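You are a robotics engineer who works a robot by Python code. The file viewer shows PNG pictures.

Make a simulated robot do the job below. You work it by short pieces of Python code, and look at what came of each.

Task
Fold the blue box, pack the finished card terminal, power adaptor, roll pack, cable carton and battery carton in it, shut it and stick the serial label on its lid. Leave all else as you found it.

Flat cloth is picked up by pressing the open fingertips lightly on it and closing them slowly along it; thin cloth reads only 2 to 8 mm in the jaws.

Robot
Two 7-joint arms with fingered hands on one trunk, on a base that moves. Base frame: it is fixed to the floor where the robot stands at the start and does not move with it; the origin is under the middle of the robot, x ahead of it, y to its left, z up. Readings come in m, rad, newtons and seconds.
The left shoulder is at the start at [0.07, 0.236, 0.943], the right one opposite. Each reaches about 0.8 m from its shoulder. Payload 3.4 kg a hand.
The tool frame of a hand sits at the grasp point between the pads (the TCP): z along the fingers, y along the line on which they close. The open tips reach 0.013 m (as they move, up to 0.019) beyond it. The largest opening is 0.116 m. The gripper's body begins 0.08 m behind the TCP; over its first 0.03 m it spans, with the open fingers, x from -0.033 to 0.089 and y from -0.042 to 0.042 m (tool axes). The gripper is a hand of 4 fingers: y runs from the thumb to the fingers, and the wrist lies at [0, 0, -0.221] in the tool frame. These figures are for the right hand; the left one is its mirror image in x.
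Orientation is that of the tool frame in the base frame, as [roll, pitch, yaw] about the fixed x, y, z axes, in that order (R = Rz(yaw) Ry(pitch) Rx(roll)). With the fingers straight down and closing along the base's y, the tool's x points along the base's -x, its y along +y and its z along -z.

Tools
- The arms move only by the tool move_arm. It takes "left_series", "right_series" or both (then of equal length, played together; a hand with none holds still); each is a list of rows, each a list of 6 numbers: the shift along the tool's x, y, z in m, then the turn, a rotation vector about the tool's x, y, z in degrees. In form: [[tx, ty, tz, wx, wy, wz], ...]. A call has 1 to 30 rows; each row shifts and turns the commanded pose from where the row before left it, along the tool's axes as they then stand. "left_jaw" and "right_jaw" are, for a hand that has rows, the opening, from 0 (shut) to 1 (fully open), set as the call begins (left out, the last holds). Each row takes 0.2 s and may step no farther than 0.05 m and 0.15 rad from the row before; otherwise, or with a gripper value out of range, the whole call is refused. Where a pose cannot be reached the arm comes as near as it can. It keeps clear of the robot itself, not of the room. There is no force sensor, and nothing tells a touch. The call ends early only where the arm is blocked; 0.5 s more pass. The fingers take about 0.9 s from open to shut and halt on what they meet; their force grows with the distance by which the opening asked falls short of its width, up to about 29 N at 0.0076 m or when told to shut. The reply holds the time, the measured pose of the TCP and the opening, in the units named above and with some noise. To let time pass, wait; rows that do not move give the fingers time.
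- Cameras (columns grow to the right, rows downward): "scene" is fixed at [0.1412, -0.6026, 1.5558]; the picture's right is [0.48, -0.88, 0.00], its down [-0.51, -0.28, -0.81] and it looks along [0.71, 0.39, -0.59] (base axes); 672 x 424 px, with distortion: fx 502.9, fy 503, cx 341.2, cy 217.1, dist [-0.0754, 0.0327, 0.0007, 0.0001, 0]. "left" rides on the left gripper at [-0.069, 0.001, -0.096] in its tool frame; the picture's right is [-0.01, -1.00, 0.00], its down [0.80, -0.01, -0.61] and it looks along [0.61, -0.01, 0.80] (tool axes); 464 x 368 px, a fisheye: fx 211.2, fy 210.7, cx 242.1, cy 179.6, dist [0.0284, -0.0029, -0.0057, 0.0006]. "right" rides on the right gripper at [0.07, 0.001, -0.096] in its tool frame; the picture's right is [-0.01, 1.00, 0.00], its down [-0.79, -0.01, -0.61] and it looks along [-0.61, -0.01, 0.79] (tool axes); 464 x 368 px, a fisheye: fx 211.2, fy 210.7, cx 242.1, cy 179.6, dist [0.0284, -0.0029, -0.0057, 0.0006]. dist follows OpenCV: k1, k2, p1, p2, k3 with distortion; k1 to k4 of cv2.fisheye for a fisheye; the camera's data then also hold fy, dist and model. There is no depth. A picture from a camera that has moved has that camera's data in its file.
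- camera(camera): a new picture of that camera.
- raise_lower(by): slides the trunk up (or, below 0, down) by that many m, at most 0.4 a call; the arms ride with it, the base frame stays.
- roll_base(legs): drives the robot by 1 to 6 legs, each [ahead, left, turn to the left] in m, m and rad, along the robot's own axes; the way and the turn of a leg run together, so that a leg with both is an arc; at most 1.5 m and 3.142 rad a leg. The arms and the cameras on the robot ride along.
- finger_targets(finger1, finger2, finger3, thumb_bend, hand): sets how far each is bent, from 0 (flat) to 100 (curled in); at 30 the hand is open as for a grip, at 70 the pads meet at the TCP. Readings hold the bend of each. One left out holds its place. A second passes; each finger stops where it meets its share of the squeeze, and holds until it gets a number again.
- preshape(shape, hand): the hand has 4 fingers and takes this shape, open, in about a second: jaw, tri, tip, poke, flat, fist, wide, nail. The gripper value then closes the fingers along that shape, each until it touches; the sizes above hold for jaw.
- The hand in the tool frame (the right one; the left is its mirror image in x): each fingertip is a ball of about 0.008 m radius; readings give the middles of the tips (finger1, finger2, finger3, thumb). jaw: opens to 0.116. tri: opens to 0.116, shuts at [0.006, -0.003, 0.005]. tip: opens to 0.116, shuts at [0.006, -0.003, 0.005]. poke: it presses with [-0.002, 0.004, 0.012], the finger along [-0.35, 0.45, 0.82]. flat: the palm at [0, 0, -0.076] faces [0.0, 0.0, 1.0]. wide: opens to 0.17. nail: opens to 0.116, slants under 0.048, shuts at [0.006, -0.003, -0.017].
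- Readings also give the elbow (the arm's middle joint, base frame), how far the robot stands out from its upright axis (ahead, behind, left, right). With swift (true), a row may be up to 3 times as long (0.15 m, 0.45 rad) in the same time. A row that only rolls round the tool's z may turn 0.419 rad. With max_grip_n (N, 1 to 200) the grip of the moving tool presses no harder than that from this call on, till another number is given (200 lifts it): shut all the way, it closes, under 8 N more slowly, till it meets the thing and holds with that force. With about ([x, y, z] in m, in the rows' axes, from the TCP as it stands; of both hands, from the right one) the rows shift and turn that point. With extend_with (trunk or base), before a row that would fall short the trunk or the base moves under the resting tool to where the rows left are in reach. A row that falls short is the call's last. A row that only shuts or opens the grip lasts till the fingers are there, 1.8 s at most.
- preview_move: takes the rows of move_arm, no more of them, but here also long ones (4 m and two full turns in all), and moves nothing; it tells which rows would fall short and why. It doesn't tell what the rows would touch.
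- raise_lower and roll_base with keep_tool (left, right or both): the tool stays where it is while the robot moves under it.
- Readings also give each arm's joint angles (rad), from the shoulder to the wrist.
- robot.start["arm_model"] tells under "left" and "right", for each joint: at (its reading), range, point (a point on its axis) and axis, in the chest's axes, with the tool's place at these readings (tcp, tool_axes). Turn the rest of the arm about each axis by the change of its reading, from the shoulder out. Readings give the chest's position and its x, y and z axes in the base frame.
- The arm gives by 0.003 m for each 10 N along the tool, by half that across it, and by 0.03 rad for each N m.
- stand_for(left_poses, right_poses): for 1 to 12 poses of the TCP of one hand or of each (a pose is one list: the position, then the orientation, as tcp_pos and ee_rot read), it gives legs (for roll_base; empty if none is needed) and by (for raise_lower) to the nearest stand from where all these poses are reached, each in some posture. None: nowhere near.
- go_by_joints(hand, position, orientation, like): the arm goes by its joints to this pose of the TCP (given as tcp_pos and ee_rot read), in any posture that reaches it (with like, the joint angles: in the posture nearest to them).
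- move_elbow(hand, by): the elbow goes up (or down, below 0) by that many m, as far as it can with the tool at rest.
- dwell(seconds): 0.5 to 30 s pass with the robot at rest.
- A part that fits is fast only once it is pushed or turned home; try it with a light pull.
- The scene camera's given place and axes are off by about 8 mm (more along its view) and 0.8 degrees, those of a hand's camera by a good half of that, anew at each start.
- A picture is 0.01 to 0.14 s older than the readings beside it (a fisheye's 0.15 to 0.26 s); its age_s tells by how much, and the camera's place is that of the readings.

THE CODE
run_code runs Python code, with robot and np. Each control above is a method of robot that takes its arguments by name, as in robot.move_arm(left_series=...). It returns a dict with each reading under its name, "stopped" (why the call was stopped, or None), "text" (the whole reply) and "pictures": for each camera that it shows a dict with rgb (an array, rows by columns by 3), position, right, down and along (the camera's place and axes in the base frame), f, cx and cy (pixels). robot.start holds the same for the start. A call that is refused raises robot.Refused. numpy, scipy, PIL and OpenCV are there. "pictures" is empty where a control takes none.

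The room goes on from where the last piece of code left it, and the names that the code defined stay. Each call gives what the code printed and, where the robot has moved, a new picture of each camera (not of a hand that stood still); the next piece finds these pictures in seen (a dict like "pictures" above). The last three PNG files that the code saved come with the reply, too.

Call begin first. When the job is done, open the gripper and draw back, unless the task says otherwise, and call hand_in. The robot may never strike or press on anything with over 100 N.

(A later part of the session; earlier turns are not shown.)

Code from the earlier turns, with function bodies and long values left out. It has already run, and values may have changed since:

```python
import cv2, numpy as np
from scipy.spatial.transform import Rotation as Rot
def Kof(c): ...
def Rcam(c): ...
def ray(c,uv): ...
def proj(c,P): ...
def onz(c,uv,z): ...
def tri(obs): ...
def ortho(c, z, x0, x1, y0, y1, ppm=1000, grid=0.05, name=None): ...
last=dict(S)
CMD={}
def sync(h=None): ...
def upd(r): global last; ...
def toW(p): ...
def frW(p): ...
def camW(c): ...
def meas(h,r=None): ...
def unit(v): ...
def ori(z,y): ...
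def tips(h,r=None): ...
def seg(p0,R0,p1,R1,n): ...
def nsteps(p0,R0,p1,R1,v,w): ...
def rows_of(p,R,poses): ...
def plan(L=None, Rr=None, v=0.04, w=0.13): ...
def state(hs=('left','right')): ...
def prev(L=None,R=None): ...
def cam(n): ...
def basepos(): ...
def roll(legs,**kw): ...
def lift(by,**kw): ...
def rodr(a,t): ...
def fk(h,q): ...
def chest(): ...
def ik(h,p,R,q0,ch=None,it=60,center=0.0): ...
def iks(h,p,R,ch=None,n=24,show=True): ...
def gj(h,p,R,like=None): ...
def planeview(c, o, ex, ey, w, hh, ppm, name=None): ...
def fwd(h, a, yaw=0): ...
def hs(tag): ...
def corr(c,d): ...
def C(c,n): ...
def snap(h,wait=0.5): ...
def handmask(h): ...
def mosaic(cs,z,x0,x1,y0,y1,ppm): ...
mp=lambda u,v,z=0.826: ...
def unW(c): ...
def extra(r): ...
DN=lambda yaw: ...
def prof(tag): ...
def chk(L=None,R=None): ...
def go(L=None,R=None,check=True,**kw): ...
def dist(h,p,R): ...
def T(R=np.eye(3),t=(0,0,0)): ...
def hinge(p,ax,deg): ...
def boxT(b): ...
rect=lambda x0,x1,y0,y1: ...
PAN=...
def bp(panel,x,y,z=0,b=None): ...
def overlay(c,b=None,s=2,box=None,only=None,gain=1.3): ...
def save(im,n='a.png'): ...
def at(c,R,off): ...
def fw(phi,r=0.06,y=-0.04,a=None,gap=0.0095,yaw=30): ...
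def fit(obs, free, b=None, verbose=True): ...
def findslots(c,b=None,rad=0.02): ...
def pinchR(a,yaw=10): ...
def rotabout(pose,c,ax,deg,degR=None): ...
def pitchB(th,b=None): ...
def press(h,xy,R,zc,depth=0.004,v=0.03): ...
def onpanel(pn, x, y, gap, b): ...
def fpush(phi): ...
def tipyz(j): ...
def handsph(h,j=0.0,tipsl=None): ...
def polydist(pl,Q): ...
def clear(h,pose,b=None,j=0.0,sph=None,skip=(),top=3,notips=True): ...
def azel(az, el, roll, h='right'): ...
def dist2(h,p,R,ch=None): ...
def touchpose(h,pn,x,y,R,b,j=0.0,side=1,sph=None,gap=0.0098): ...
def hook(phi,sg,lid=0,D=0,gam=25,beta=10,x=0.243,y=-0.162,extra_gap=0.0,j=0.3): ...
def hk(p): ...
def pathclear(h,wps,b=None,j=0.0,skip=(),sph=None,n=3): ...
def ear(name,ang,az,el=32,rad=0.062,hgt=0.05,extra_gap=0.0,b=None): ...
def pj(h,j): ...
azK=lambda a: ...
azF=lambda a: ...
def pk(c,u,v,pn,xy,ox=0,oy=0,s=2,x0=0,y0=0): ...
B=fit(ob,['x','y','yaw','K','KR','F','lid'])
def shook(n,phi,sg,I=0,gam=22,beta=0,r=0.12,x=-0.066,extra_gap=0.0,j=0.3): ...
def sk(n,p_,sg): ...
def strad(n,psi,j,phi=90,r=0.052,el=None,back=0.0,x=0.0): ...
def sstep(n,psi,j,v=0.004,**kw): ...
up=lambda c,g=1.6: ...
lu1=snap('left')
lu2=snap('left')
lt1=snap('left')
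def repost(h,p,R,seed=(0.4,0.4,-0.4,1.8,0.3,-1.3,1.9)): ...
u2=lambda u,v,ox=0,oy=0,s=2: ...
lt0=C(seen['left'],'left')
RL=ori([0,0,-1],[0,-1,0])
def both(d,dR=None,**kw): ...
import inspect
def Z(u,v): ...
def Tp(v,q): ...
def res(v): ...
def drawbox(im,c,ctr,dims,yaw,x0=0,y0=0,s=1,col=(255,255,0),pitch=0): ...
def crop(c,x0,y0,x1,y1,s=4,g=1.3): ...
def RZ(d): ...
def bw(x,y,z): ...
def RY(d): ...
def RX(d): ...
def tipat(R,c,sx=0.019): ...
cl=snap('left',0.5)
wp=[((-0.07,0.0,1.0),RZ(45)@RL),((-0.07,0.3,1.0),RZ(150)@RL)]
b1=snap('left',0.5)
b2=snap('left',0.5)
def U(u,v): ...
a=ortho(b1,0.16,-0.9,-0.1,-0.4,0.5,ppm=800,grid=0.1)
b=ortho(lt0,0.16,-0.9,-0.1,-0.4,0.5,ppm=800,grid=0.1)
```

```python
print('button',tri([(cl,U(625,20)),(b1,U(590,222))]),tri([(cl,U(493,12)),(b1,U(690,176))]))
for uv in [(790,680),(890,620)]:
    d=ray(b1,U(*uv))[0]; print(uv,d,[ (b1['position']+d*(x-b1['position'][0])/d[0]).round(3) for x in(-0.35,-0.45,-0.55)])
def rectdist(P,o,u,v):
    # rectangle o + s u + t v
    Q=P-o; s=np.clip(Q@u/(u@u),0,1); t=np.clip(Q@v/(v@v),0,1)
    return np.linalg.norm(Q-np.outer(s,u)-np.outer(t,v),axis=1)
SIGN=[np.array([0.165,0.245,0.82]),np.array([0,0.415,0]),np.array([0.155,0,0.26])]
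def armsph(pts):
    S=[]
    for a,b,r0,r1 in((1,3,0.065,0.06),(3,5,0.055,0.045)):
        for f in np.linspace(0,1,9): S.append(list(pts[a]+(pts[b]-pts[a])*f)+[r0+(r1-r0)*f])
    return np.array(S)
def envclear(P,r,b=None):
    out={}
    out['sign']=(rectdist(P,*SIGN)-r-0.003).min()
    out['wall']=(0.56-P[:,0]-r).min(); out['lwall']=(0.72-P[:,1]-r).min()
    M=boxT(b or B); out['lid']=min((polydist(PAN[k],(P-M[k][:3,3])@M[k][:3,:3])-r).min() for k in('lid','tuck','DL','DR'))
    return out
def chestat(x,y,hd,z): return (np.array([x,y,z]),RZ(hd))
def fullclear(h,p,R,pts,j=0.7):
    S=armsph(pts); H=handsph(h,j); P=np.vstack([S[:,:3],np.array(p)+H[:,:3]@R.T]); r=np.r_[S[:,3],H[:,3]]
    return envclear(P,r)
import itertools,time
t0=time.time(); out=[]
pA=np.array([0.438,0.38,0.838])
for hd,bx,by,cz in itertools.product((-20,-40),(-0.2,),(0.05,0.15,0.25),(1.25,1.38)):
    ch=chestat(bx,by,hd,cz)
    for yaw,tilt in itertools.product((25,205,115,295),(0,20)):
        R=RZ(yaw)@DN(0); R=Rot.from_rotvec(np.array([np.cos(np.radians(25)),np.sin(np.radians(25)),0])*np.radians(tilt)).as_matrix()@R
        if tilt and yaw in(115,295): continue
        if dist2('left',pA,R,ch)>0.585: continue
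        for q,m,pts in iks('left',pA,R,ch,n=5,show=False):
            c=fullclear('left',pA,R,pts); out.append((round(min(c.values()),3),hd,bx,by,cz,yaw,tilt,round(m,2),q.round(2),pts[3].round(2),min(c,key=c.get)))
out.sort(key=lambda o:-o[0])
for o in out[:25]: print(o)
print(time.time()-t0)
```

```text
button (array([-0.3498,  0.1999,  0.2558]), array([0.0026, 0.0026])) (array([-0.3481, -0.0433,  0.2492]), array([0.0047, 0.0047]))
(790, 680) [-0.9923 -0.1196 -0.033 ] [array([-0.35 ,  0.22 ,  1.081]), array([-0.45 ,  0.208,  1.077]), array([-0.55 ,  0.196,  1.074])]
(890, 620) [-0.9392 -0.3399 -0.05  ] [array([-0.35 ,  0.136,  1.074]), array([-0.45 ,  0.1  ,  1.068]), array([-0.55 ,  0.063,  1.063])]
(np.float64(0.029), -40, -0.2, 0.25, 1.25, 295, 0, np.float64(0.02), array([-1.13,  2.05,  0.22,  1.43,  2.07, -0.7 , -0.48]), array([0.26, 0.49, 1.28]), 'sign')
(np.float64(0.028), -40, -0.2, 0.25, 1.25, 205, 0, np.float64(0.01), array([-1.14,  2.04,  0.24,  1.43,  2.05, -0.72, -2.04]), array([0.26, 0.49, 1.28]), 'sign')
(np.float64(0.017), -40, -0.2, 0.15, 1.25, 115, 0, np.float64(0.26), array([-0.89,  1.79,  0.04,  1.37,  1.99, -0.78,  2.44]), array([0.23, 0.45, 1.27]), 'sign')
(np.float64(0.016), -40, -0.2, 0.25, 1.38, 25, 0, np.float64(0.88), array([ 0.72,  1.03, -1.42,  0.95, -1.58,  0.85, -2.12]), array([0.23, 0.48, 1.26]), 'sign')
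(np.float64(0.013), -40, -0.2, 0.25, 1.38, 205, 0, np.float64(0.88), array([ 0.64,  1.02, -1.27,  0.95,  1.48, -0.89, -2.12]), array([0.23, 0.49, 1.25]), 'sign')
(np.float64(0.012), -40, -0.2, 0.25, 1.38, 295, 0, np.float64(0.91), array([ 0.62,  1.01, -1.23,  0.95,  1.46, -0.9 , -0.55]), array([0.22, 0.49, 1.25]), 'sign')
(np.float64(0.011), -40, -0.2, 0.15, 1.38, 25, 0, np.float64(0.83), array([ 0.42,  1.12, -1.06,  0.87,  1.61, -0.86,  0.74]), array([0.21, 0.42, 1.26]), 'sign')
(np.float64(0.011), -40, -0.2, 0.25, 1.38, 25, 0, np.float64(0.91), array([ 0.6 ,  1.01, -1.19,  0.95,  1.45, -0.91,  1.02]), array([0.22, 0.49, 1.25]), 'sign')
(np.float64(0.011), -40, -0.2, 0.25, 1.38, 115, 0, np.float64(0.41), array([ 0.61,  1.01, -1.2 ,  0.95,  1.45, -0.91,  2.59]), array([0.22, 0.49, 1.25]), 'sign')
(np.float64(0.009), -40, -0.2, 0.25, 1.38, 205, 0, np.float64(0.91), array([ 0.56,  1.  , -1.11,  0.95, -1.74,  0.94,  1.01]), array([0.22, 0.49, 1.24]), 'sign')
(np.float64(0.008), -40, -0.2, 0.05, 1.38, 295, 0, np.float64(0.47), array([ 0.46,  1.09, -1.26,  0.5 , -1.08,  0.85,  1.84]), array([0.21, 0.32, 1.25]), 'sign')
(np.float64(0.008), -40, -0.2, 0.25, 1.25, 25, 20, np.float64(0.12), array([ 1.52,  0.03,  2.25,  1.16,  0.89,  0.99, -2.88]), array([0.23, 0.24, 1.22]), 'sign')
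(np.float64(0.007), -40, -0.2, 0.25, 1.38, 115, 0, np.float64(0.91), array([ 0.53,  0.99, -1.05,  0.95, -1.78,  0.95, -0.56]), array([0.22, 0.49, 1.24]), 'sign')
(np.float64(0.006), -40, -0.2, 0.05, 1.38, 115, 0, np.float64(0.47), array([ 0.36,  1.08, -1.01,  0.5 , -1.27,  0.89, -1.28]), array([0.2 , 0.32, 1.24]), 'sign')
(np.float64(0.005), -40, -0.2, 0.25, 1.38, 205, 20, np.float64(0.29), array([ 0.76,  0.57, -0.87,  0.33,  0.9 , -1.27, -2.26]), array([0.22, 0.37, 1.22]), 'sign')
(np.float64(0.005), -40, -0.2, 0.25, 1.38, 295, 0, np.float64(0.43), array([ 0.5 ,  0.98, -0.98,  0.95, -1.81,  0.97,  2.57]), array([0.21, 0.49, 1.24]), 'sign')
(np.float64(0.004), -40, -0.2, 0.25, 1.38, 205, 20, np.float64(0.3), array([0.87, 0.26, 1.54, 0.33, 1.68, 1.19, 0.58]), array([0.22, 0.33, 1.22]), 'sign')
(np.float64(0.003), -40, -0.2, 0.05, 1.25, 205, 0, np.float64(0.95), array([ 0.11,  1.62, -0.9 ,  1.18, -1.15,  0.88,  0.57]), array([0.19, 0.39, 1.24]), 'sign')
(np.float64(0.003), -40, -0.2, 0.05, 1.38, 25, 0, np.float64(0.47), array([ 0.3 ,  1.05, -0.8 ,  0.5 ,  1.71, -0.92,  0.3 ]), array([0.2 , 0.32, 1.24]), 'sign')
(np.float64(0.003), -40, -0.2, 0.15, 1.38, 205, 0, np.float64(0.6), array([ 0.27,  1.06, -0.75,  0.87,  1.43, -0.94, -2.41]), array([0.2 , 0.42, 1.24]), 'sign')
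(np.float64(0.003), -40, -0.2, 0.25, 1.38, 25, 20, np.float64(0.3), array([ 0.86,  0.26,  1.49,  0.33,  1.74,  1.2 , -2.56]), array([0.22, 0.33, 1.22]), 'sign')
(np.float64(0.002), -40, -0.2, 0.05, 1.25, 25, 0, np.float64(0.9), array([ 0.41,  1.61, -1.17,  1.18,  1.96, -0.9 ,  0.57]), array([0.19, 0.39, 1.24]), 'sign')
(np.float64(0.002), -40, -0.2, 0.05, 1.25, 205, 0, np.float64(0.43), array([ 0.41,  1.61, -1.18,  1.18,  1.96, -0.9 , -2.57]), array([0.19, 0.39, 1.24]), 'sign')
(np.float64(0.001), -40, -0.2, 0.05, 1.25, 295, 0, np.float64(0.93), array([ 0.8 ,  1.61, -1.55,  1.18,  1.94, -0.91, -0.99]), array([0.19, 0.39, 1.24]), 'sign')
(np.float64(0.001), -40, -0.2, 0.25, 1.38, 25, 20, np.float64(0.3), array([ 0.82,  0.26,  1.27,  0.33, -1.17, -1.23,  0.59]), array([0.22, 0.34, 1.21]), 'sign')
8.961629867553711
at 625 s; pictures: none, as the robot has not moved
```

```python
def tiltR(yaw,tilt,a):
    # closing axis at az yaw(ish), wrist tilted toward az a-90
    R=DN(yaw); return Rot.from_rotvec(np.array([np.cos(np.radians(a)),np.sin(np.radians(a)),0])*np.radians(tilt)).as_matrix()@R
print(tiltR(25,30,25)[:,2], DN(25)[:,1])
t0=time.time(); out=[]
for h,hd,bx,by,cz in [('right',a,-0.2,b,c) for a in(25,45) for b in(0.2,0.28) for c in(1.25,1.35)]+[('left',a,-0.19,b,c) for a in(-30,-50) for b in(-0.03,0.05) for c in(1.3,)]:
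    ch=chestat(bx,by,hd,cz)
    for yaw,tilt in itertools.product((15,195),(0,25,45)):
        R=tiltR(yaw,tilt,15)
        if dist2(h,pA,R,ch)>0.585: continue
        for q,m,pts in iks(h,pA,R,ch,n=5,show=False):
            c=fullclear(h,pA,R,pts); out.append((round(float(min(c.values())),3),h,hd,bx,by,cz,yaw,tilt,round(float(m),2),q.round(2).tolist(),pts[3].round(2).tolist(),min(c,key=c.get),round(float(c['sign']),3)))
out.sort(key=lambda o:-o[0])
for o in out[:30]: print(o)
print([o for o in out if o[1]=='left'][:5])
print(time.time()-t0)
```

```text
[-0.2113  0.4532 -0.866 ] [0.9063 0.4226 0.    ]
(0.031, 'left', -50, -0.19, 0.05, 1.3, 195, 0, 0.29, [2.66, 1.48, 2.28, 1.09, -0.4, 0.6, -0.04], [0.26, 0.31, 1.29], 'sign', 0.031)
(0.03, 'right', 45, -0.2, 0.28, 1.25, 15, 45, 0.18, [1.2, 1.06, -1.96, 1.0, -0.25, 0.84, 2.82], [0.27, 0.1, 1.18], 'wall', 0.045)
(0.03, 'right', 45, -0.2, 0.28, 1.25, 195, 45, 0.97, [0.82, 1.07, -1.32, 1.0, -0.69, 0.91, -0.13], [0.26, 0.08, 1.15], 'wall', 0.048)
(0.03, 'right', 45, -0.2, 0.28, 1.25, 195, 45, 0.0, [1.49, 0.92, -2.57, 1.0, -2.85, -0.84, 2.57], [0.29, 0.14, 1.21], 'wall', 0.038)
(0.03, 'left', -50, -0.19, 0.05, 1.3, 195, 45, 0.73, [0.65, 0.33, 1.6, 0.9, 1.61, 1.2, 0.04], [0.22, 0.11, 1.1], 'wall', 0.034)
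(0.029, 'left', -50, -0.19, 0.05, 1.3, 15, 0, 0.3, [0.32, 1.64, -1.57, 1.09, 2.56, -0.63, 0.05], [0.25, 0.32, 1.29], 'sign', 0.029)
(0.027, 'left', -50, -0.19, 0.05, 1.3, 15, 45, 0.71, [0.54, 0.33, 1.43, 0.9, -1.32, -1.29, 0.06], [0.21, 0.12, 1.09], 'sign', 0.027)
(0.026, 'left', -50, -0.19, 0.05, 1.3, 195, 25, 0.66, [0.32, 1.52, -1.3, 1.11, 1.62, -0.96, -2.34], [0.26, 0.31, 1.26], 'sign', 0.026)
(0.023, 'left', -50, -0.19, 0.05, 1.3, 15, 25, 0.04, [2.93, 1.65, 2.43, 1.11, -1.59, 1.0, -2.34], [0.25, 0.31, 1.26], 'sign', 0.023)
(0.022, 'left', -50, -0.19, -0.03, 1.3, 15, 25, 0.84, [0.2, 1.49, -1.35, 0.87, 1.89, -0.85, 0.5], [0.25, 0.23, 1.25], 'sign', 0.022)
(0.022, 'left', -50, -0.19, 0.05, 1.3, 195, 25, 0.66, [-0.34, 1.48, -0.56, 1.11, 1.52, -1.02, -2.34], [0.25, 0.32, 1.25], 'sign', 0.022)
(0.021, 'right', 45, -0.2, 0.28, 1.25, 15, 45, 0.89, [0.43, 0.9, -0.51, 1.0, 1.87, -1.12, 0.03], [0.23, 0.08, 1.1], 'lid', 0.047)
(0.021, 'left', -50, -0.19, -0.03, 1.3, 195, 45, 0.66, [0.55, 0.54, 1.68, 0.7, 1.65, 1.12, 0.02], [0.23, 0.09, 1.11], 'lid', 0.044)
(0.02, 'right', 45, -0.2, 0.28, 1.25, 195, 25, 1.07, [0.95, 1.07, -1.36, 1.18, -1.28, 0.93, 0.41], [0.27, 0.09, 1.17], 'sign', 0.02)
(0.016, 'right', 45, -0.2, 0.2, 1.25, 195, 25, 0.94, [1.0, 0.82, -1.29, 0.97, -1.4, 1.0, 0.48], [0.27, 0.08, 1.14], 'lid', 0.024)
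(0.015, 'right', 45, -0.2, 0.28, 1.25, 15, 25, 0.3, [0.69, 1.02, -0.94, 1.18, -1.5, 1.06, -2.71], [0.25, 0.09, 1.14], 'sign', 0.015)
(0.015, 'left', -50, -0.19, -0.03, 1.3, 15, 0, 0.19, [-0.08, 1.48, -1.36, 0.68, -0.18, 0.81, 2.81], [0.24, 0.24, 1.25], 'sign', 0.015)
(0.014, 'left', -50, -0.19, -0.03, 1.3, 15, 25, 0.29, [0.69, 0.62, 1.93, 0.87, 1.84, 1.1, 2.71], [0.25, 0.09, 1.13], 'sign', 0.014)
(0.012, 'right', 45, -0.2, 0.28, 1.25, 195, 25, 0.3, [0.61, 0.98, -0.78, 1.18, 1.55, -1.11, -2.71], [0.25, 0.09, 1.12], 'sign', 0.012)
(0.012, 'left', -50, -0.19, -0.03, 1.3, 195, 25, 0.68, [0.66, 0.61, 1.89, 0.87, 1.9, 1.12, -0.42], [0.25, 0.09, 1.13], 'sign', 0.012)
(0.012, 'left', -50, -0.19, 0.05, 1.3, 195, 25, 0.65, [0.89, 0.4, 1.91, 1.11, 1.71, 1.07, -0.41], [0.25, 0.09, 1.14], 'sign', 0.012)
(0.011, 'right', 45, -0.2, 0.2, 1.25, 15, 25, 0.94, [0.9, 0.79, -1.1, 0.97, 1.61, -1.06, 0.49], [0.26, 0.08, 1.13], 'lid', 0.021)
(0.011, 'right', 45, -0.2, 0.28, 1.35, 195, 0, 0.71, [0.97, 0.65, -1.49, 0.75, -1.69, 1.03, 0.63], [0.25, 0.2, 1.22], 'sign', 0.011)
(0.01, 'left', -50, -0.19, -0.03, 1.3, 195, 25, 0.27, [0.62, 0.6, 1.84, 0.87, -1.18, -1.15, 2.73], [0.24, 0.09, 1.12], 'sign', 0.01)
(0.009, 'right', 45, -0.2, 0.28, 1.35, 195, 25, 0.69, [0.81, 0.78, -1.3, 0.72, -1.18, 0.87, 0.11], [0.25, 0.15, 1.21], 'sign', 0.009)
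(0.007, 'right', 45, -0.2, 0.28, 1.25, 15, 25, 0.77, [0.47, 0.86, -0.48, 1.18, 1.36, -1.24, 0.42], [0.23, 0.1, 1.1], 'sign', 0.007)
(0.007, 'left', -50, -0.19, -0.03, 1.3, 195, 45, 0.66, [0.4, 1.27, -1.42, 0.7, -1.72, 1.15, 0.75], [0.26, 0.2, 1.2], 'sign', 0.007)
(0.006, 'right', 45, -0.2, 0.28, 1.35, 195, 0, 0.48, [0.89, 0.64, -1.3, 0.75, 1.31, -1.08, -2.52], [0.25, 0.19, 1.21], 'sign', 0.006)
(0.005, 'left', -50, -0.19, -0.03, 1.3, 15, 45, 0.6, [0.35, 1.27, -1.32, 0.7, -1.77, 1.16, -2.4], [0.26, 0.2, 1.2], 'sign', 0.005)
(0.0, 'right', 45, -0.2, 0.28, 1.25, 15, 0, 0.67, [1.16, 0.9, -1.55, 1.17, -1.69, 1.19, -2.33], [0.28, 0.15, 1.17], 'sign', 0.0)
[(0.031, 'left', -50, -0.19, 0.05, 1.3, 195, 0, 0.29, [2.66, 1.48, 2.28, 1.09, -0.4, 0.6, -0.04], [0.26, 0.31, 1.29], 'sign', 0.031), (0.03, 'left', -50, -0.19, 0.05, 1.3, 195, 45, 0.73, [0.65, 0.33, 1.6, 0.9, 1.61, 1.2, 0.04], [0.22, 0.11, 1.1], 'wall', 0.034), (0.029, 'left', -50, -0.19, 0.05, 1.3, 15, 0, 0.3, [0.32, 1.64, -1.57, 1.09, 2.56, -0.63, 0.05], [0.25, 0.32, 1.29], 'sign', 0.029), (0.027, 'left', -50, -0.19, 0.05, 1.3, 15, 45, 0.71, [0.54, 0.33, 1.43, 0.9, -1.32, -1.29, 0.06], [0.21, 0.12, 1.09], 'sign', 0.027), (0.026, 'left', -50, -0.19, 0.05, 1.3, 195, 25, 0.66, [0.32, 1.52, -1.3, 1.11, 1.62, -0.96, -2.34], [0.26, 0.31, 1.26], 'sign', 0.026)]
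7.787748098373413
at 625 s; pictures: none, as the robot has not moved
```

```python
def fkW(h,q,ch=None):
    c,Cc=ch or chest(); p,R,pts,ax=fk(h,np.array(q,float)); return c+Cc@p,Cc@R,c+pts@Cc.T
for q in ([0,0.1,0,0.5,0,0,0],[-0.3,0.1,0,0.9,0,0,0],[-0.3,0.1,-0.3,0.9,1.3,-0.5,1.0]):
    p,R,pts=fkW('left',q); print(q,p,R[:,2],R[:,0],pts[3],pts[5])
# close stance candidates
for hd,bx,by,cz in ((45,-0.2,0.31,1.27),(45,-0.2,0.31,1.33),(50,-0.2,0.31,1.27),(45,-0.18,0.31,1.27)):
    ch=chestat(bx,by,hd,cz)
    for nm,p,R in (('ad45',np.array([0.438,0.375,0.847]),tiltR(15,45,15)),('ad35',np.array([0.438,0.375,0.845]),tiltR(15,35,15)),('cable',np.array([0.424,0.245,0.84]),DN(-33)),('cable2',np.array([0.424,0.245,0.84]),DN(147)),('mid',np.array([0.41,0.12,0.84]),DN(15))):
        q,e,m,pts=ik('right',p,R,[0.8,1.0,-1.2,1.0,1.6,-1.1,0.0],ch,center=0.3)
        print(hd,bx,by,cz,nm,round(e,4),q.round(2),pts[3].round(2),{k:round(float(v),3) for k,v in fullclear('right',p,R,pts).items()})
```

```text
[0, 0.1, 0, 0.5, 0, 0, 0] [-0.1594  0.3871  0.4811] [ 0.4806  0.0865 -0.8727] [0.0027 0.995  0.1001] [-0.3866  0.3404  0.9529] [-0.2658  0.3679  0.6744]
[-0.3, 0.1, 0, 0.9, 0, 0, 0] [-0.1945  0.3747  0.5091] [ 0.5666  0.0606 -0.8218] [0.0323 0.9949 0.0956] [-0.4683  0.3406  0.9564] [-0.3199  0.3612  0.691 ]
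[-0.3, 0.1, -0.3, 0.9, 1.3, -0.5, 1.0] [-0.2852  0.1657  0.5091] [ 0.2152 -0.5539 -0.8043] [-0.9577 -0.2808 -0.0628] [-0.4698  0.3322  0.956 ] [-0.3328  0.2882  0.6873]
45 -0.2 0.31 1.27 ad45 0.0 [ 0.29  0.84 -0.23  0.98  1.72 -1.23 -0.03] [0.21 0.11 1.1 ] {'sign': 0.034, 'wall': 0.03, 'lwall': 0.308, 'lid': 0.039}
45 -0.2 0.31 1.27 ad35 0.0 [ 0.37  0.97 -0.5   1.11  1.71 -1.11  0.16] [0.23 0.1  1.12] {'sign': 0.024, 'wall': 0.037, 'lwall': 0.307, 'lid': 0.043}
45 -0.2 0.31 1.27 cable 0.0 [ 0.6   1.35 -1.09  1.5   1.4  -1.09  1.5 ] [0.24 0.05 1.21] {'sign': 0.028, 'wall': 0.069, 'lwall': 0.397, 'lid': 0.061}
45 -0.2 0.31 1.27 cable2 0.0 [ 0.63  1.35 -1.12  1.5   1.41 -1.08 -1.64] [0.24 0.05 1.21] {'sign': 0.028, 'wall': 0.069, 'lwall': 0.418, 'lid': 0.062}
45 -0.2 0.31 1.27 mid 0.0 [ 0.39  1.65 -1.16  1.55  1.68 -0.81  0.4 ] [0.22 0.01 1.27] {'sign': 0.1, 'wall': 0.081, 'lwall': 0.464, 'lid': 0.077}
45 -0.2 0.31 1.33 ad45 0.0 [ 0.45  0.67 -0.23  0.6   1.63 -1.24 -0.27] [0.22 0.16 1.15] {'sign': 0.007, 'wall': 0.03, 'lwall': 0.308, 'lid': 0.086}
45 -0.2 0.31 1.33 ad35 0.0 [ 0.42  0.78 -0.46  0.83  1.63 -1.11 -0.03] [0.22 0.14 1.16] {'sign': 0.005, 'wall': 0.037, 'lwall': 0.307, 'lid': 0.078}
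45 -0.2 0.31 1.33 cable 0.0 [ 0.52  1.2  -1.08  1.31  1.35 -1.    1.45] [0.24 0.07 1.23] {'sign': 0.026, 'wall': 0.069, 'lwall': 0.397, 'lid': 0.093}
45 -0.2 0.31 1.33 cable2 0.0 [ 0.55  1.2  -1.12  1.31  1.36 -0.99 -1.69] [0.24 0.07 1.23] {'sign': 0.026, 'wall': 0.069, 'lwall': 0.418, 'lid': 0.095}
45 -0.2 0.31 1.33 mid 0.0 [ 0.26  1.47 -1.08  1.37  1.63 -0.75  0.37] [0.22 0.02 1.28] {'sign': 0.1, 'wall': 0.081, 'lwall': 0.464, 'lid': 0.108}
50 -0.2 0.31 1.27 ad45 0.0 [ 0.08  0.88 -0.03  1.06  1.75 -1.22 -0.03] [0.21 0.11 1.1 ] {'sign': 0.035, 'wall': 0.03, 'lwall': 0.308, 'lid': 0.045}
50 -0.2 0.31 1.27 ad35 0.0 [ 0.13  1.06 -0.31  1.19  1.78 -1.08  0.15] [0.23 0.09 1.13] {'sign': 0.025, 'wall': 0.037, 'lwall': 0.307, 'lid': 0.054}
50 -0.2 0.31 1.27 cable 0.0 [ 0.49  1.49 -1.09  1.55  1.5  -0.97  1.51] [0.25 0.06 1.24] {'sign': 0.03, 'wall': 0.069, 'lwall': 0.397, 'lid': 0.086}
50 -0.2 0.31 1.27 cable2 0.0 [ 0.5   1.49 -1.1   1.55  1.5  -0.97 -1.63] [0.25 0.06 1.24] {'sign': 0.03, 'wall': 0.069, 'lwall': 0.418, 'lid': 0.087}
50 -0.2 0.31 1.27 mid 0.0 [ 0.4   1.75 -1.32  1.58  1.83 -0.68  0.34] [0.23 0.03 1.29] {'sign': 0.1, 'wall': 0.081, 'lwall': 0.445, 'lid': 0.101}
45 -0.18 0.31 1.27 ad45 0.0 [ 0.17  0.87 -0.2   1.13  1.74 -1.18  0.03] [0.22 0.09 1.1 ] {'sign': 0.045, 'wall': 0.03, 'lwall': 0.308, 'lid': 0.035}
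45 -0.18 0.31 1.27 ad35 0.0 [ 0.28  1.02 -0.5   1.24  1.74 -1.05  0.22] [0.24 0.08 1.13] {'sign': 0.035, 'wall': 0.037, 'lwall': 0.307, 'lid': 0.047}
45 -0.18 0.31 1.27 cable 0.0 [ 0.57  1.39 -1.1   1.59  1.38 -1.06  1.57] [0.26 0.04 1.21] {'sign': 0.033, 'wall': 0.069, 'lwall': 0.397, 'lid': 0.071}
45 -0.18 0.31 1.27 cable2 0.0 [ 0.59  1.39 -1.13  1.59  1.39 -1.06 -1.57] [0.26 0.04 1.22] {'sign': 0.033, 'wall': 0.069, 'lwall': 0.418, 'lid': 0.072}
45 -0.18 0.31 1.27 mid 0.0 [ 0.37  1.69 -1.19  1.65  1.66 -0.75  0.46] [0.23 0.   1.28] {'sign': 0.1, 'wall': 0.081, 'lwall': 0.464, 'lid': 0.086}
at 625 s; pictures: none, as the robot has not moved
```

```python
c,Cc=chest()
pL=c+Cc@np.array([0.10,0.19,-0.73]); RLp=RZ(90)@RL
q,e,m,pts=ik('left',pL,RLp,[-0.3,0.1,-0.3,0.9,1.3,-0.5,1.0],center=0.3); print(q.round(2),e,m,pts.round(2))
wp=[((-0.09,0.42,0.97),RZ(150)@RL),((-0.24,0.38,0.93),RZ(110)@RL),((-0.28,0.36,0.75),RLp),((-0.33,0.32,0.55),RLp),(pL,RLp)]
print(chk(L=wp))
```

```text
[-0.24  0.46 -1.05  1.18  0.02 -0.66  1.09] 6.024260052214365e-06 0.862299373138814 [[-0.42  0.25  1.22]
 [-0.42  0.31  1.22]
 [-0.43  0.35  1.15]
 [-0.46  0.41  0.97]
 [-0.44  0.38  0.88]
 [-0.38  0.27  0.72]
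 [-0.38  0.27  0.66]]
['left hand would fall short: row 8, 9 (row 8: joint 4 at its end (1 is at the shoulder); short by 0.011 m and 0.035 rad; another posture of the arm reaches the last pose; with extend_with the robot looks for a place from which the rows are in reach)']
at 625 s; pictures: scene
```

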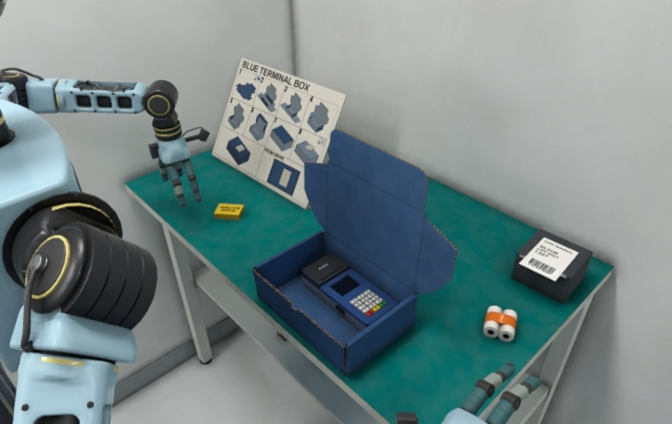

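```python
lift(0.15)
c,Cc=chest()
pL=c+Cc@np.array([0.10,0.19,-0.75])
wp=[((-0.1,0.42,0.98),RZ(140)@RL),((-0.22,0.40,0.95),RZ(110)@RL),((-0.27,0.36,0.78),RLp),((-0.33,0.32,0.66),RLp),(pL,RLp)]
print(chk(L=wp))
go(L=wp,v=0.04,lj=0.3)
```

```text
chest [-0.4848  0.0785  1.3697]
[]
left p [-0.3872  0.2681  0.6224] err mm [-2.1 -0.2  2.8] deg [-0.2 -0.  -0. ] gap 0.0346 q [ 0.08  0.45 -1.61  1.02  0.11 -0.56  1.52] elb [-0.4   0.41  1.11]
at 633 s; pictures: scene, right, left
```

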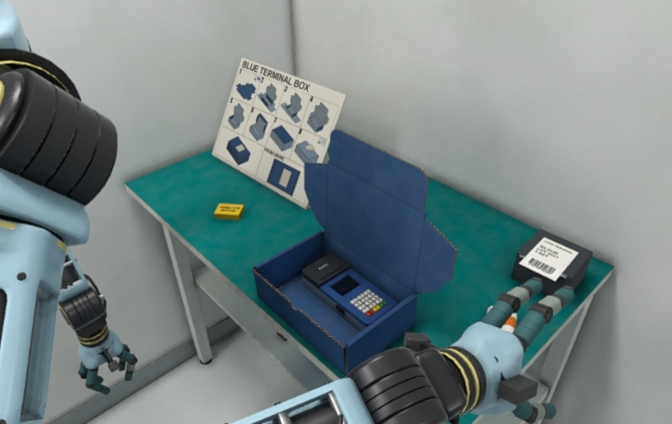

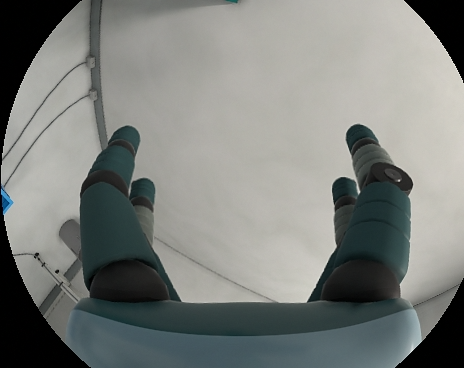

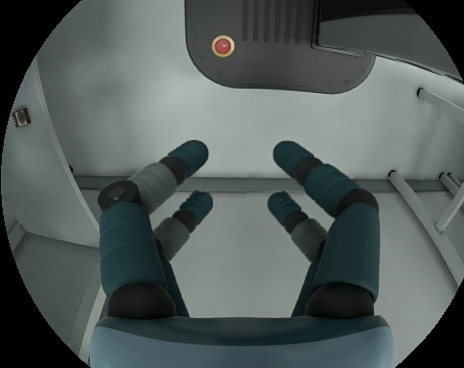

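```python
def drive(x,y,hd,**kw):
    (bx,by),th=basepos(); d=np.array([x-bx,y-by]); dth=np.radians(hd)-th
    # arc leg: chord = way rotated by dth/2, scaled by sinc
    k=1 if abs(dth)<1e-6 else (dth/2)/np.sin(dth/2); a=-(th+dth/2)
    leg=[k*(np.cos(a)*d[0]-np.sin(a)*d[1]),k*(np.sin(a)*d[0]+np.cos(a)*d[1]),dth]
    r=roll([[float(v) for v in leg]],**kw)
    if extra(r) or r.get('stopped'): print(extra(r),r.get('stopped'))
drive(-0.55,0.23,10)
CLOSE=(-0.185,0.29,48)
def tolocal(p,R,ch): return ch[1].T@(np.array(p)-ch[0]),ch[1].T@R
def fromlocal(p,R,ch): return ch[0]+ch[1]@p,ch[1]@R
chC=chestat(*CLOSE,1.37)
carry=tolocal((0.33,0.10,1.25),tiltR(15,45,15),chC)
p,R=fromlocal(*carry,chest()); print(p,R[:,2])
q,e,m,pts=ik('right',p,R,[0.3,1.4,-0.6,1.5,1.7,-1.0,0.1],center=0.3); print(q.round(2),e,m,pts.round(2))
state()
```

```text
base (array([-0.5474,  0.2312]), 0.178)
[-0.2596 -0.2394  1.2498] [ 0.2727  0.6544 -0.7053]
[ 1.65  2.38 -1.47  1.77  2.34 -1.71  0.09] 7.793024960259472e-05 0.18394215107632395 [[-0.45  0.07  1.37]
 [-0.44  0.01  1.37]
 [-0.49 -0.06  1.37]
 [-0.58 -0.23  1.36]
 [-0.5  -0.3   1.37]
 [-0.32 -0.38  1.41]
 [-0.3  -0.35  1.37]]
left p [-0.4872  0.4344  0.6213] err mm [0. 0. 0.] deg [0. 0. 0.] gap 0.0346 q [ 0.1   0.45 -1.66  1.01  0.12 -0.56  1.55] elb [-0.52  0.57  1.11]
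right p [-0.0534 -0.2408  1.1166] err mm [0. 0. 0.] deg [0. 0. 0.] gap 0.1159 q [ 2.27  2.56 -2.35  2.04  1.23 -0.35 -0.69] elb [-0.56 -0.18  1.22]
at 635 s; pictures: scene, right, left
```

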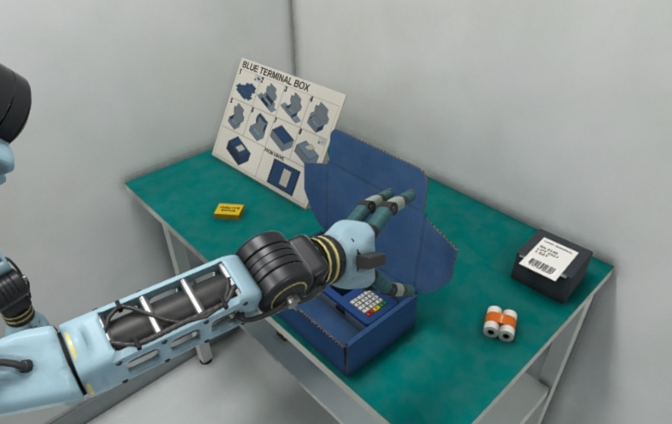

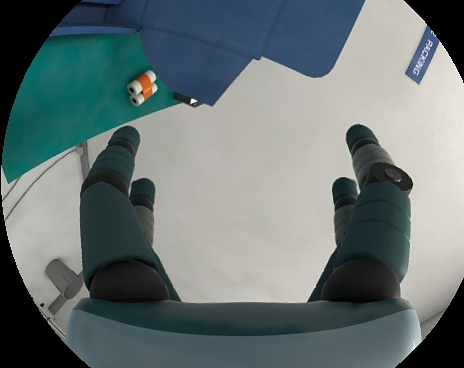

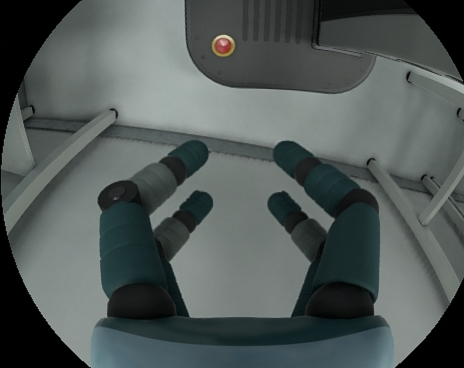

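```python
for P_,az,el in (((0.38,0.22,1.23),70,35),((0.42,0.30,1.22),60,30),((0.42,0.30,1.22),50,20),((0.45,0.25,1.22),40,30)):
    carry=tolocal(P_,azel(az,el,0,'right'),chC)
    p,R=fromlocal(*carry,chest())
    q,e,m,pts=ik('right',p,R,[0.3,1.0,-0.4,1.5,1.7,-1.0,0.1],center=0.3); print(p,q.round(2),round(e,4),round(m,2),pts[3].round(2),pts[5].round(2))
print(np.round(azel(105,45,0,'right')-tiltR(15,45,15),3))
```

```text
[-0.1466 -0.1751  1.2299] [-0.56  0.52  1.28  2.21  1.65 -1.54  0.93] 0.0 0.31 [-0.52 -0.17  1.18] [-0.3  -0.27  1.36]
[-0.066  -0.1364  1.2199] [-0.4   0.5   0.96  2.28  1.29 -1.3   1.17] 0.0001 0.24 [-0.49 -0.16  1.15] [-0.24 -0.21  1.33]
[-0.066  -0.1364  1.2199] [-0.39  0.25  0.92  2.4   1.11 -1.13  1.15] 0.0001 0.12 [-0.51 -0.1   1.12] [-0.27 -0.18  1.3 ]
[-0.0729 -0.1943  1.2197] [-0.38  0.4   1.    2.35  0.98 -1.29  1.38] 0.0001 0.16 [-0.49 -0.13  1.14] [-0.26 -0.2   1.33]
[[0. 0. 0.]
 [0. 0. 0.]
 [0. 0. 0.]]
at 635 s; pictures: none, as the robot has not moved
```

```python
go(R=[((-0.17,-0.27,1.13),CMD['right'][1])],v=0.04)
lift(0.05)
chC=chestat(*CLOSE,1.42)
carry=tolocal((0.43,0.20,1.23),azel(90,50,0,'right'),chC)
p,R=fromlocal(*carry,chest()); print(p)
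S=iks('right',p,R)
q,e,m,pts=ik('right',p,R,[0.2,1.3,-0.3,1.5,1.7,-1.0,0.1],center=0.3); print(q.round(2),round(e,4),round(m,2),pts[3].round(2),pts[5].round(2))
print(chk(R=[(p,R)]))
```

```text
right p [-0.1714 -0.2643  1.133 ] err mm [-1.4  5.7  3. ] deg [-0.3 -0.2  0.1] gap 0.1159 q [ 1.22  2.44 -2.1   2.14  1.12  0.44 -0.16] elb [-0.59 -0.21  1.42]
chest [-0.553   0.23    1.4231]
[-0.1222 -0.2178  1.2325]
   right [ 1.65  2.08 -1.68  1.75  2.16 -1.23  0.39] margin 0.49 elbow [-0.51 -0.26  1.41]
   right [ 2.2   0.35  1.93  1.75 -1.78 -1.57 -1.08] margin 0.44 elbow [-0.22 -0.07  1.56]
   right [-0.61  0.91  1.09  1.75 -1.44  1.66 -2.59] margin 0.35 elbow [-0.48 -0.23  1.29]
   right [-0.59  0.9   1.09  1.75  1.7  -1.67  0.56] margin 0.34 elbow [-0.47 -0.23  1.29]
   right [ 1.76  2.09 -1.73  1.75 -1.04  1.27 -2.72] margin 0.28 elbow [-0.51 -0.26  1.4 ]
[ 1.66  2.08 -1.68  1.75  2.16 -1.23  0.4 ] 0.0 0.49 [-0.51 -0.26  1.41] [-0.21 -0.33  1.4 ]
[]
at 638 s; pictures: scene, right, left
```

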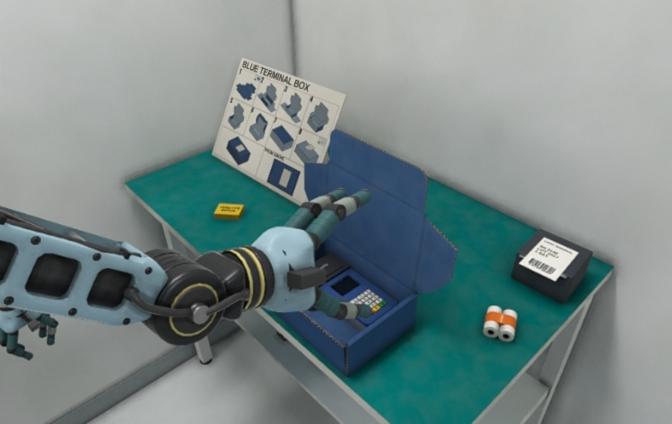

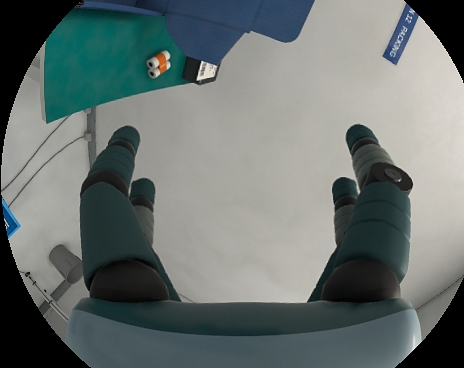

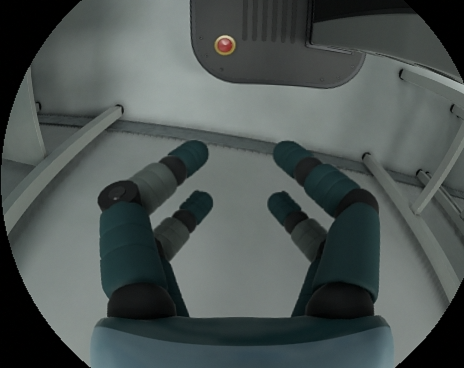

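```python
gj('right',p,R,q)
drive(-0.50,0.29,48)
state()
def armpts(h):
    return fkW(h,last[h+'_joint angles'])[2]
def nowclear(h,j=1.0):
    p,R=meas(h); return {k:round(float(v),3) for k,v in fullclear(h,p,R,armpts(h),j).items()}
print(nowclear('right'),nowclear('left'))
for x in (-0.4,-0.3,-0.185):
    ch=chestat(x,0.29,48,chest()[0][2]); p_,R_,pts=fkW('right',last['right_joint angles'],ch); print(x,p_.round(2),{k:round(float(v),3) for k,v in fullclear('right',p_,R_,pts,1).items()})
```

```text
right p [-0.1208 -0.2181  1.2327] err mm [ 1.4 -0.4  0.2] deg [ 0.1 -0.2  0.1] gap 0.1159 q [ 1.58  2.09 -1.63  1.76  2.2  -1.21  0.37] elb [-0.51 -0.26  1.42]
base (array([-0.5047,  0.2887]), 0.843)
left p [-0.5806  0.4917  0.671 ] err mm [0. 0. 0.] deg [0. 0. 0.] gap 0.0346 q [ 0.1   0.46 -1.65  1.03  0.12 -0.57  1.55] elb [-0.69  0.58  1.16]
right p [0.1124 0.2013 1.2314] err mm [0. 0. 0.] deg [0. 0. 0.] gap 0.1159 q [ 1.58  2.09 -1.63  1.76  2.2  -1.21  0.37] elb [-0.17 -0.07  1.42]
{'sign': 0.193, 'wall': 0.374, 'lwall': 0.471, 'lid': 0.133} {'sign': 0.673, 'wall': 1.069, 'lwall': 0.08, 'lid': 0.695}
-0.4 [0.21 0.2  1.23] {'sign': 0.146, 'wall': 0.273, 'lwall': 0.472, 'lid': 0.158}
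-0.3 [0.31 0.2  1.23] {'sign': 0.151, 'wall': 0.173, 'lwall': 0.472, 'lid': 0.211}
-0.185 [0.43 0.2  1.23] {'sign': 0.146, 'wall': 0.058, 'lwall': 0.472, 'lid': 0.216}
at 643 s; pictures: scene, right, left
```

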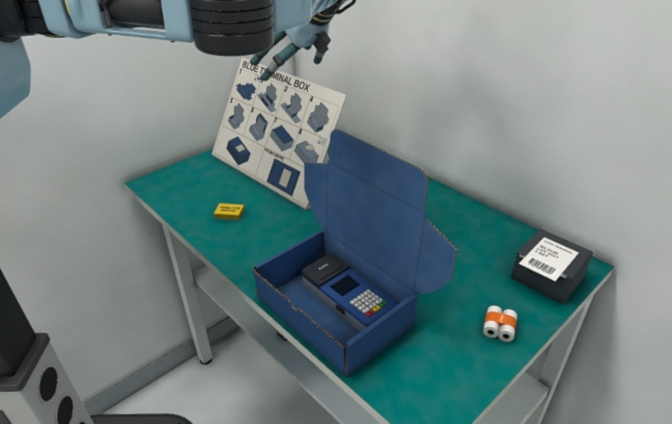

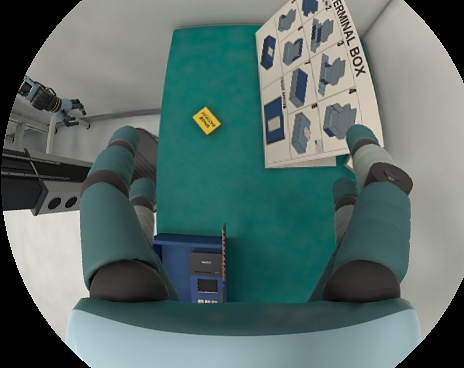

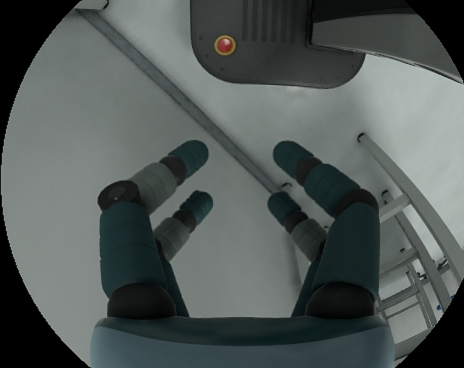

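```python
ra=snap('right',0.5)
drive(-0.30,0.29,48)
rb=snap('right',0.5); lb=snap('left',0)
save(up(rb,1.4),'a.png'); save(up(lb,1.4),'b.png'); state()
```

```text
base (array([-0.3012,  0.2935]), 0.839)
left p [-0.3758  0.4916  0.6714] err mm [ 0.6 -0.3  0.1] deg [ 0.  0. -0.] gap 0.0346 q [ 0.1   0.46 -1.65  1.03  0.12 -0.57  1.55] elb [-0.48  0.58  1.16]
right p [0.3147 0.1992 1.2328] err mm [ 0.1  0.1 -0.6] deg [-0.   0.1  0.1] gap 0.1159 q [ 1.58  2.09 -1.63  1.76  2.2  -1.21  0.37] elb [ 0.03 -0.07  1.42]
at 646 s; pictures: scene, right, left, a.png, b.png
```

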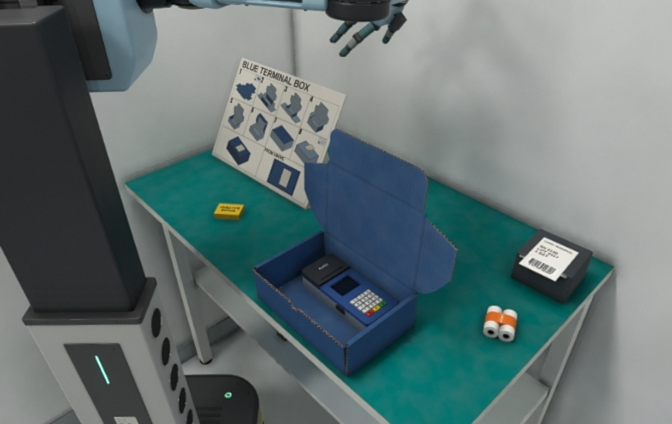

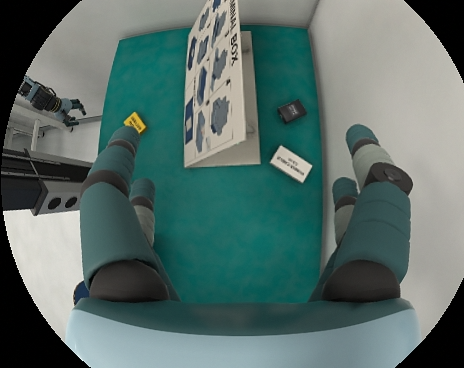

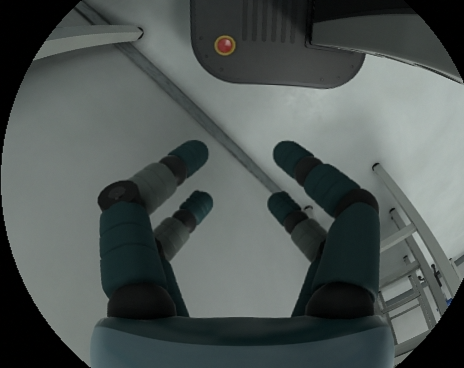

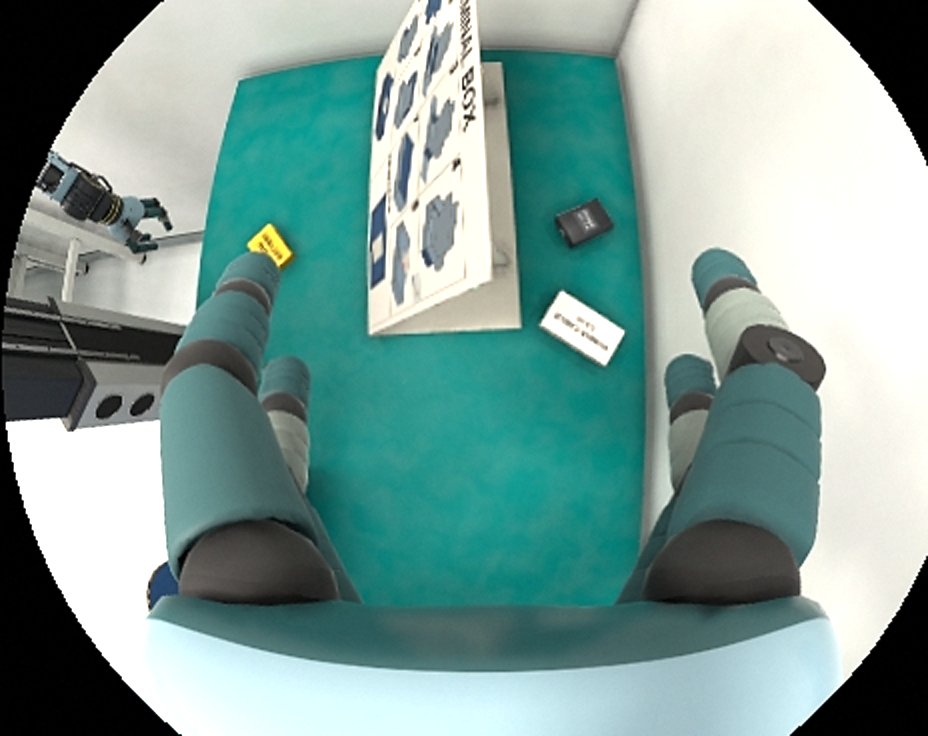

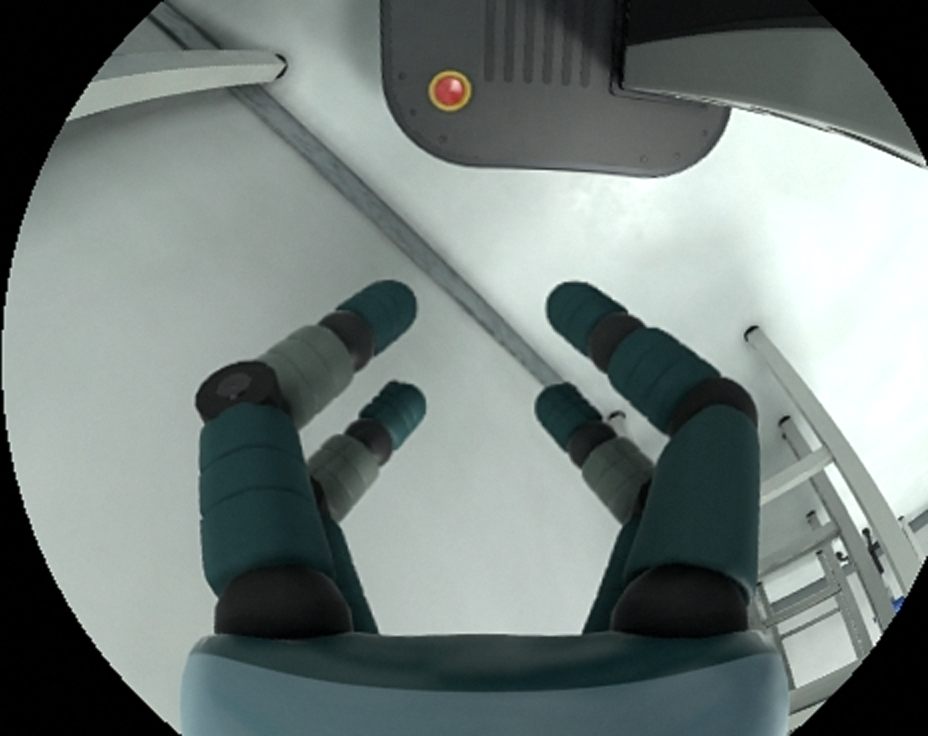

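```python
cs=C(seen['scene'],'scene')
print('collar',onz(cs,(154,279),0.905),tri([(cs,(154,279)),(rb,U(82,362))]))
print('sign TR',tri([(cs,(347,93.5)),(rb,U(491,281))]), 'BR',onz(rb,U(369,334),0.822),onz(rb,U(521,328),0.824))
save(np.hstack([ortho(rb,0.848,0.25,0.6,0.1,0.5,ppm=2000),ortho(rb,0.82,0.25,0.6,0.1,0.5,ppm=2000)]),'a.png')
save(up(ra,1.4),'b.png')
for uv in((615,58),(640,0),(645,400)): print(uv,onz(rb,U(*uv),0.82),ray(rb,U(*uv)))
```

```text
collar [[-0.2598  0.1749  0.905 ]] (array([-0.2649,  0.1945,  0.9087]), array([0.0173, 0.0173]))
sign TR (array([0.3176, 0.2483, 1.0882]), array([0.001, 0.001])) BR [[0.1634 0.2452 0.822 ]] [[0.357  0.2513 0.824 ]]
(615, 58) [[0.5227 0.6987 0.82  ]] [[ 0.2731  0.6696 -0.6907]]
(640, 0) [[0.5978 0.8721 0.82  ]] [[ 0.3119  0.7528 -0.5798]]
(645, 400) [[0.5201 0.1586 0.82  ]] [[ 0.3632 -0.0516 -0.9302]]
at 646 s; pictures: a.png, b.png
```

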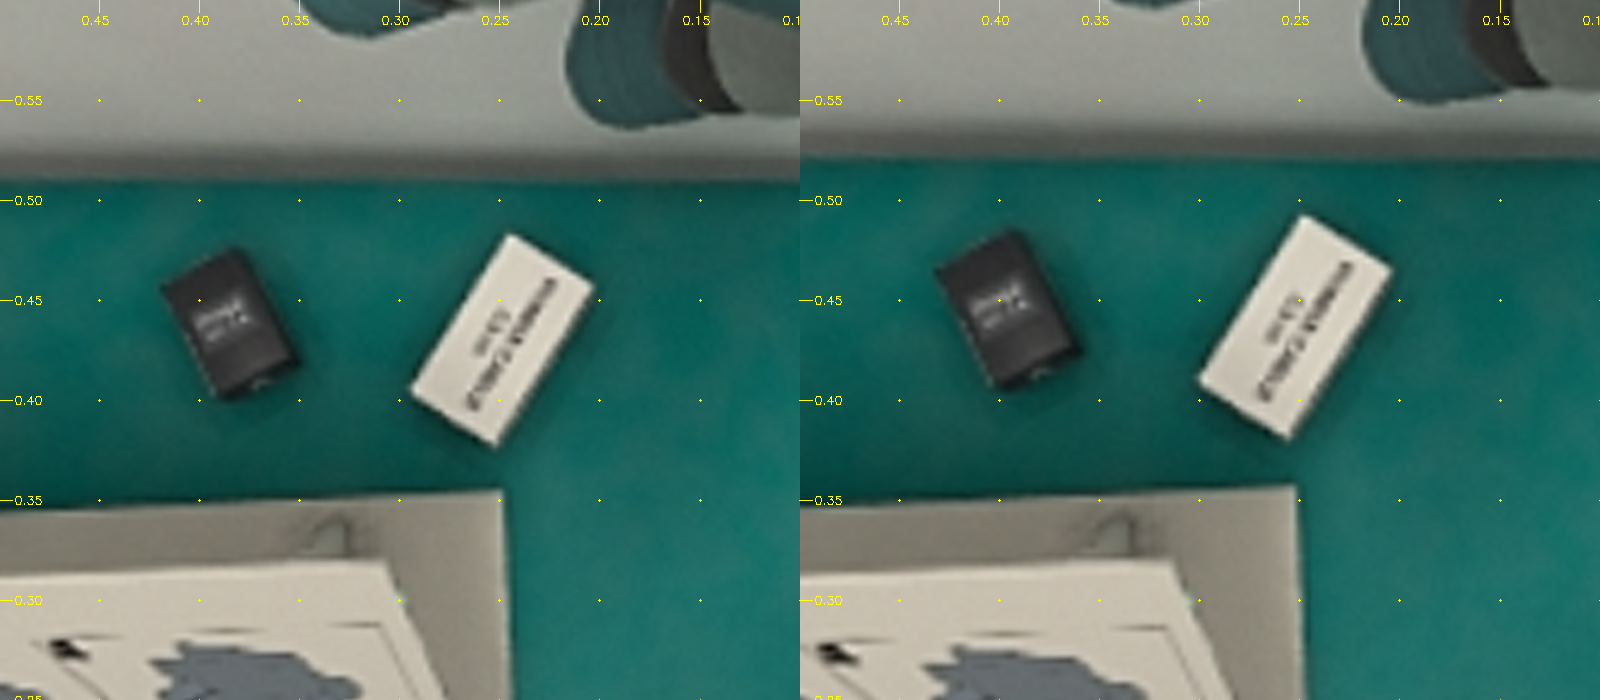

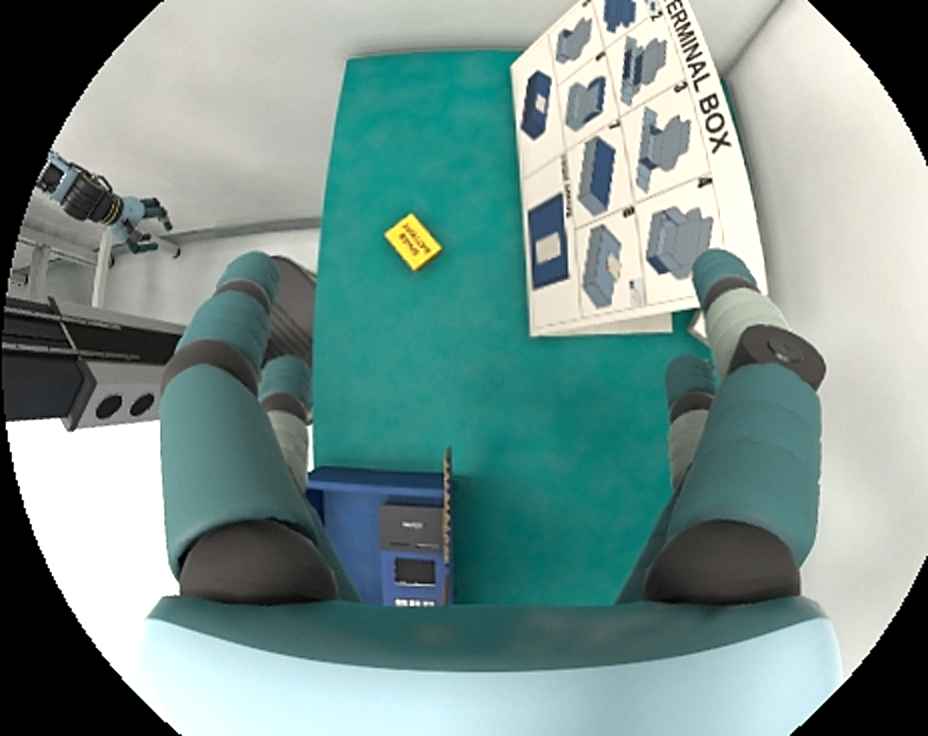

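```python
def vline(obs):
    A=np.zeros((2,2)); b=np.zeros(2)
    for c,uv in obs:
        d=ray(c,uv)[0][:2]; d/=np.linalg.norm(d); M=np.eye(2)-np.outer(d,d); A+=M; b+=M@c['position'][:2]
    return np.linalg.solve(A,b)
print(vline([(ra,U(783,2)),(rb,U(640,2))]), vline([(ra,U(740,58)),(rb,U(622,42))]))
print(vline([(cs,(293,20)),(rb,U(640,2))]),vline([(cs,(293,20)),(ra,U(783,2))]))
save(np.hstack([crop(ra,330,0,430,60,s=6),crop(rb,270,0,370,60,s=6)]),'a.png')
```

```text
[0.5339 0.7151] [0.5272 0.707 ]
[0.5383 0.7258] [0.4239 0.5775]
at 646 s; pictures: a.png
```

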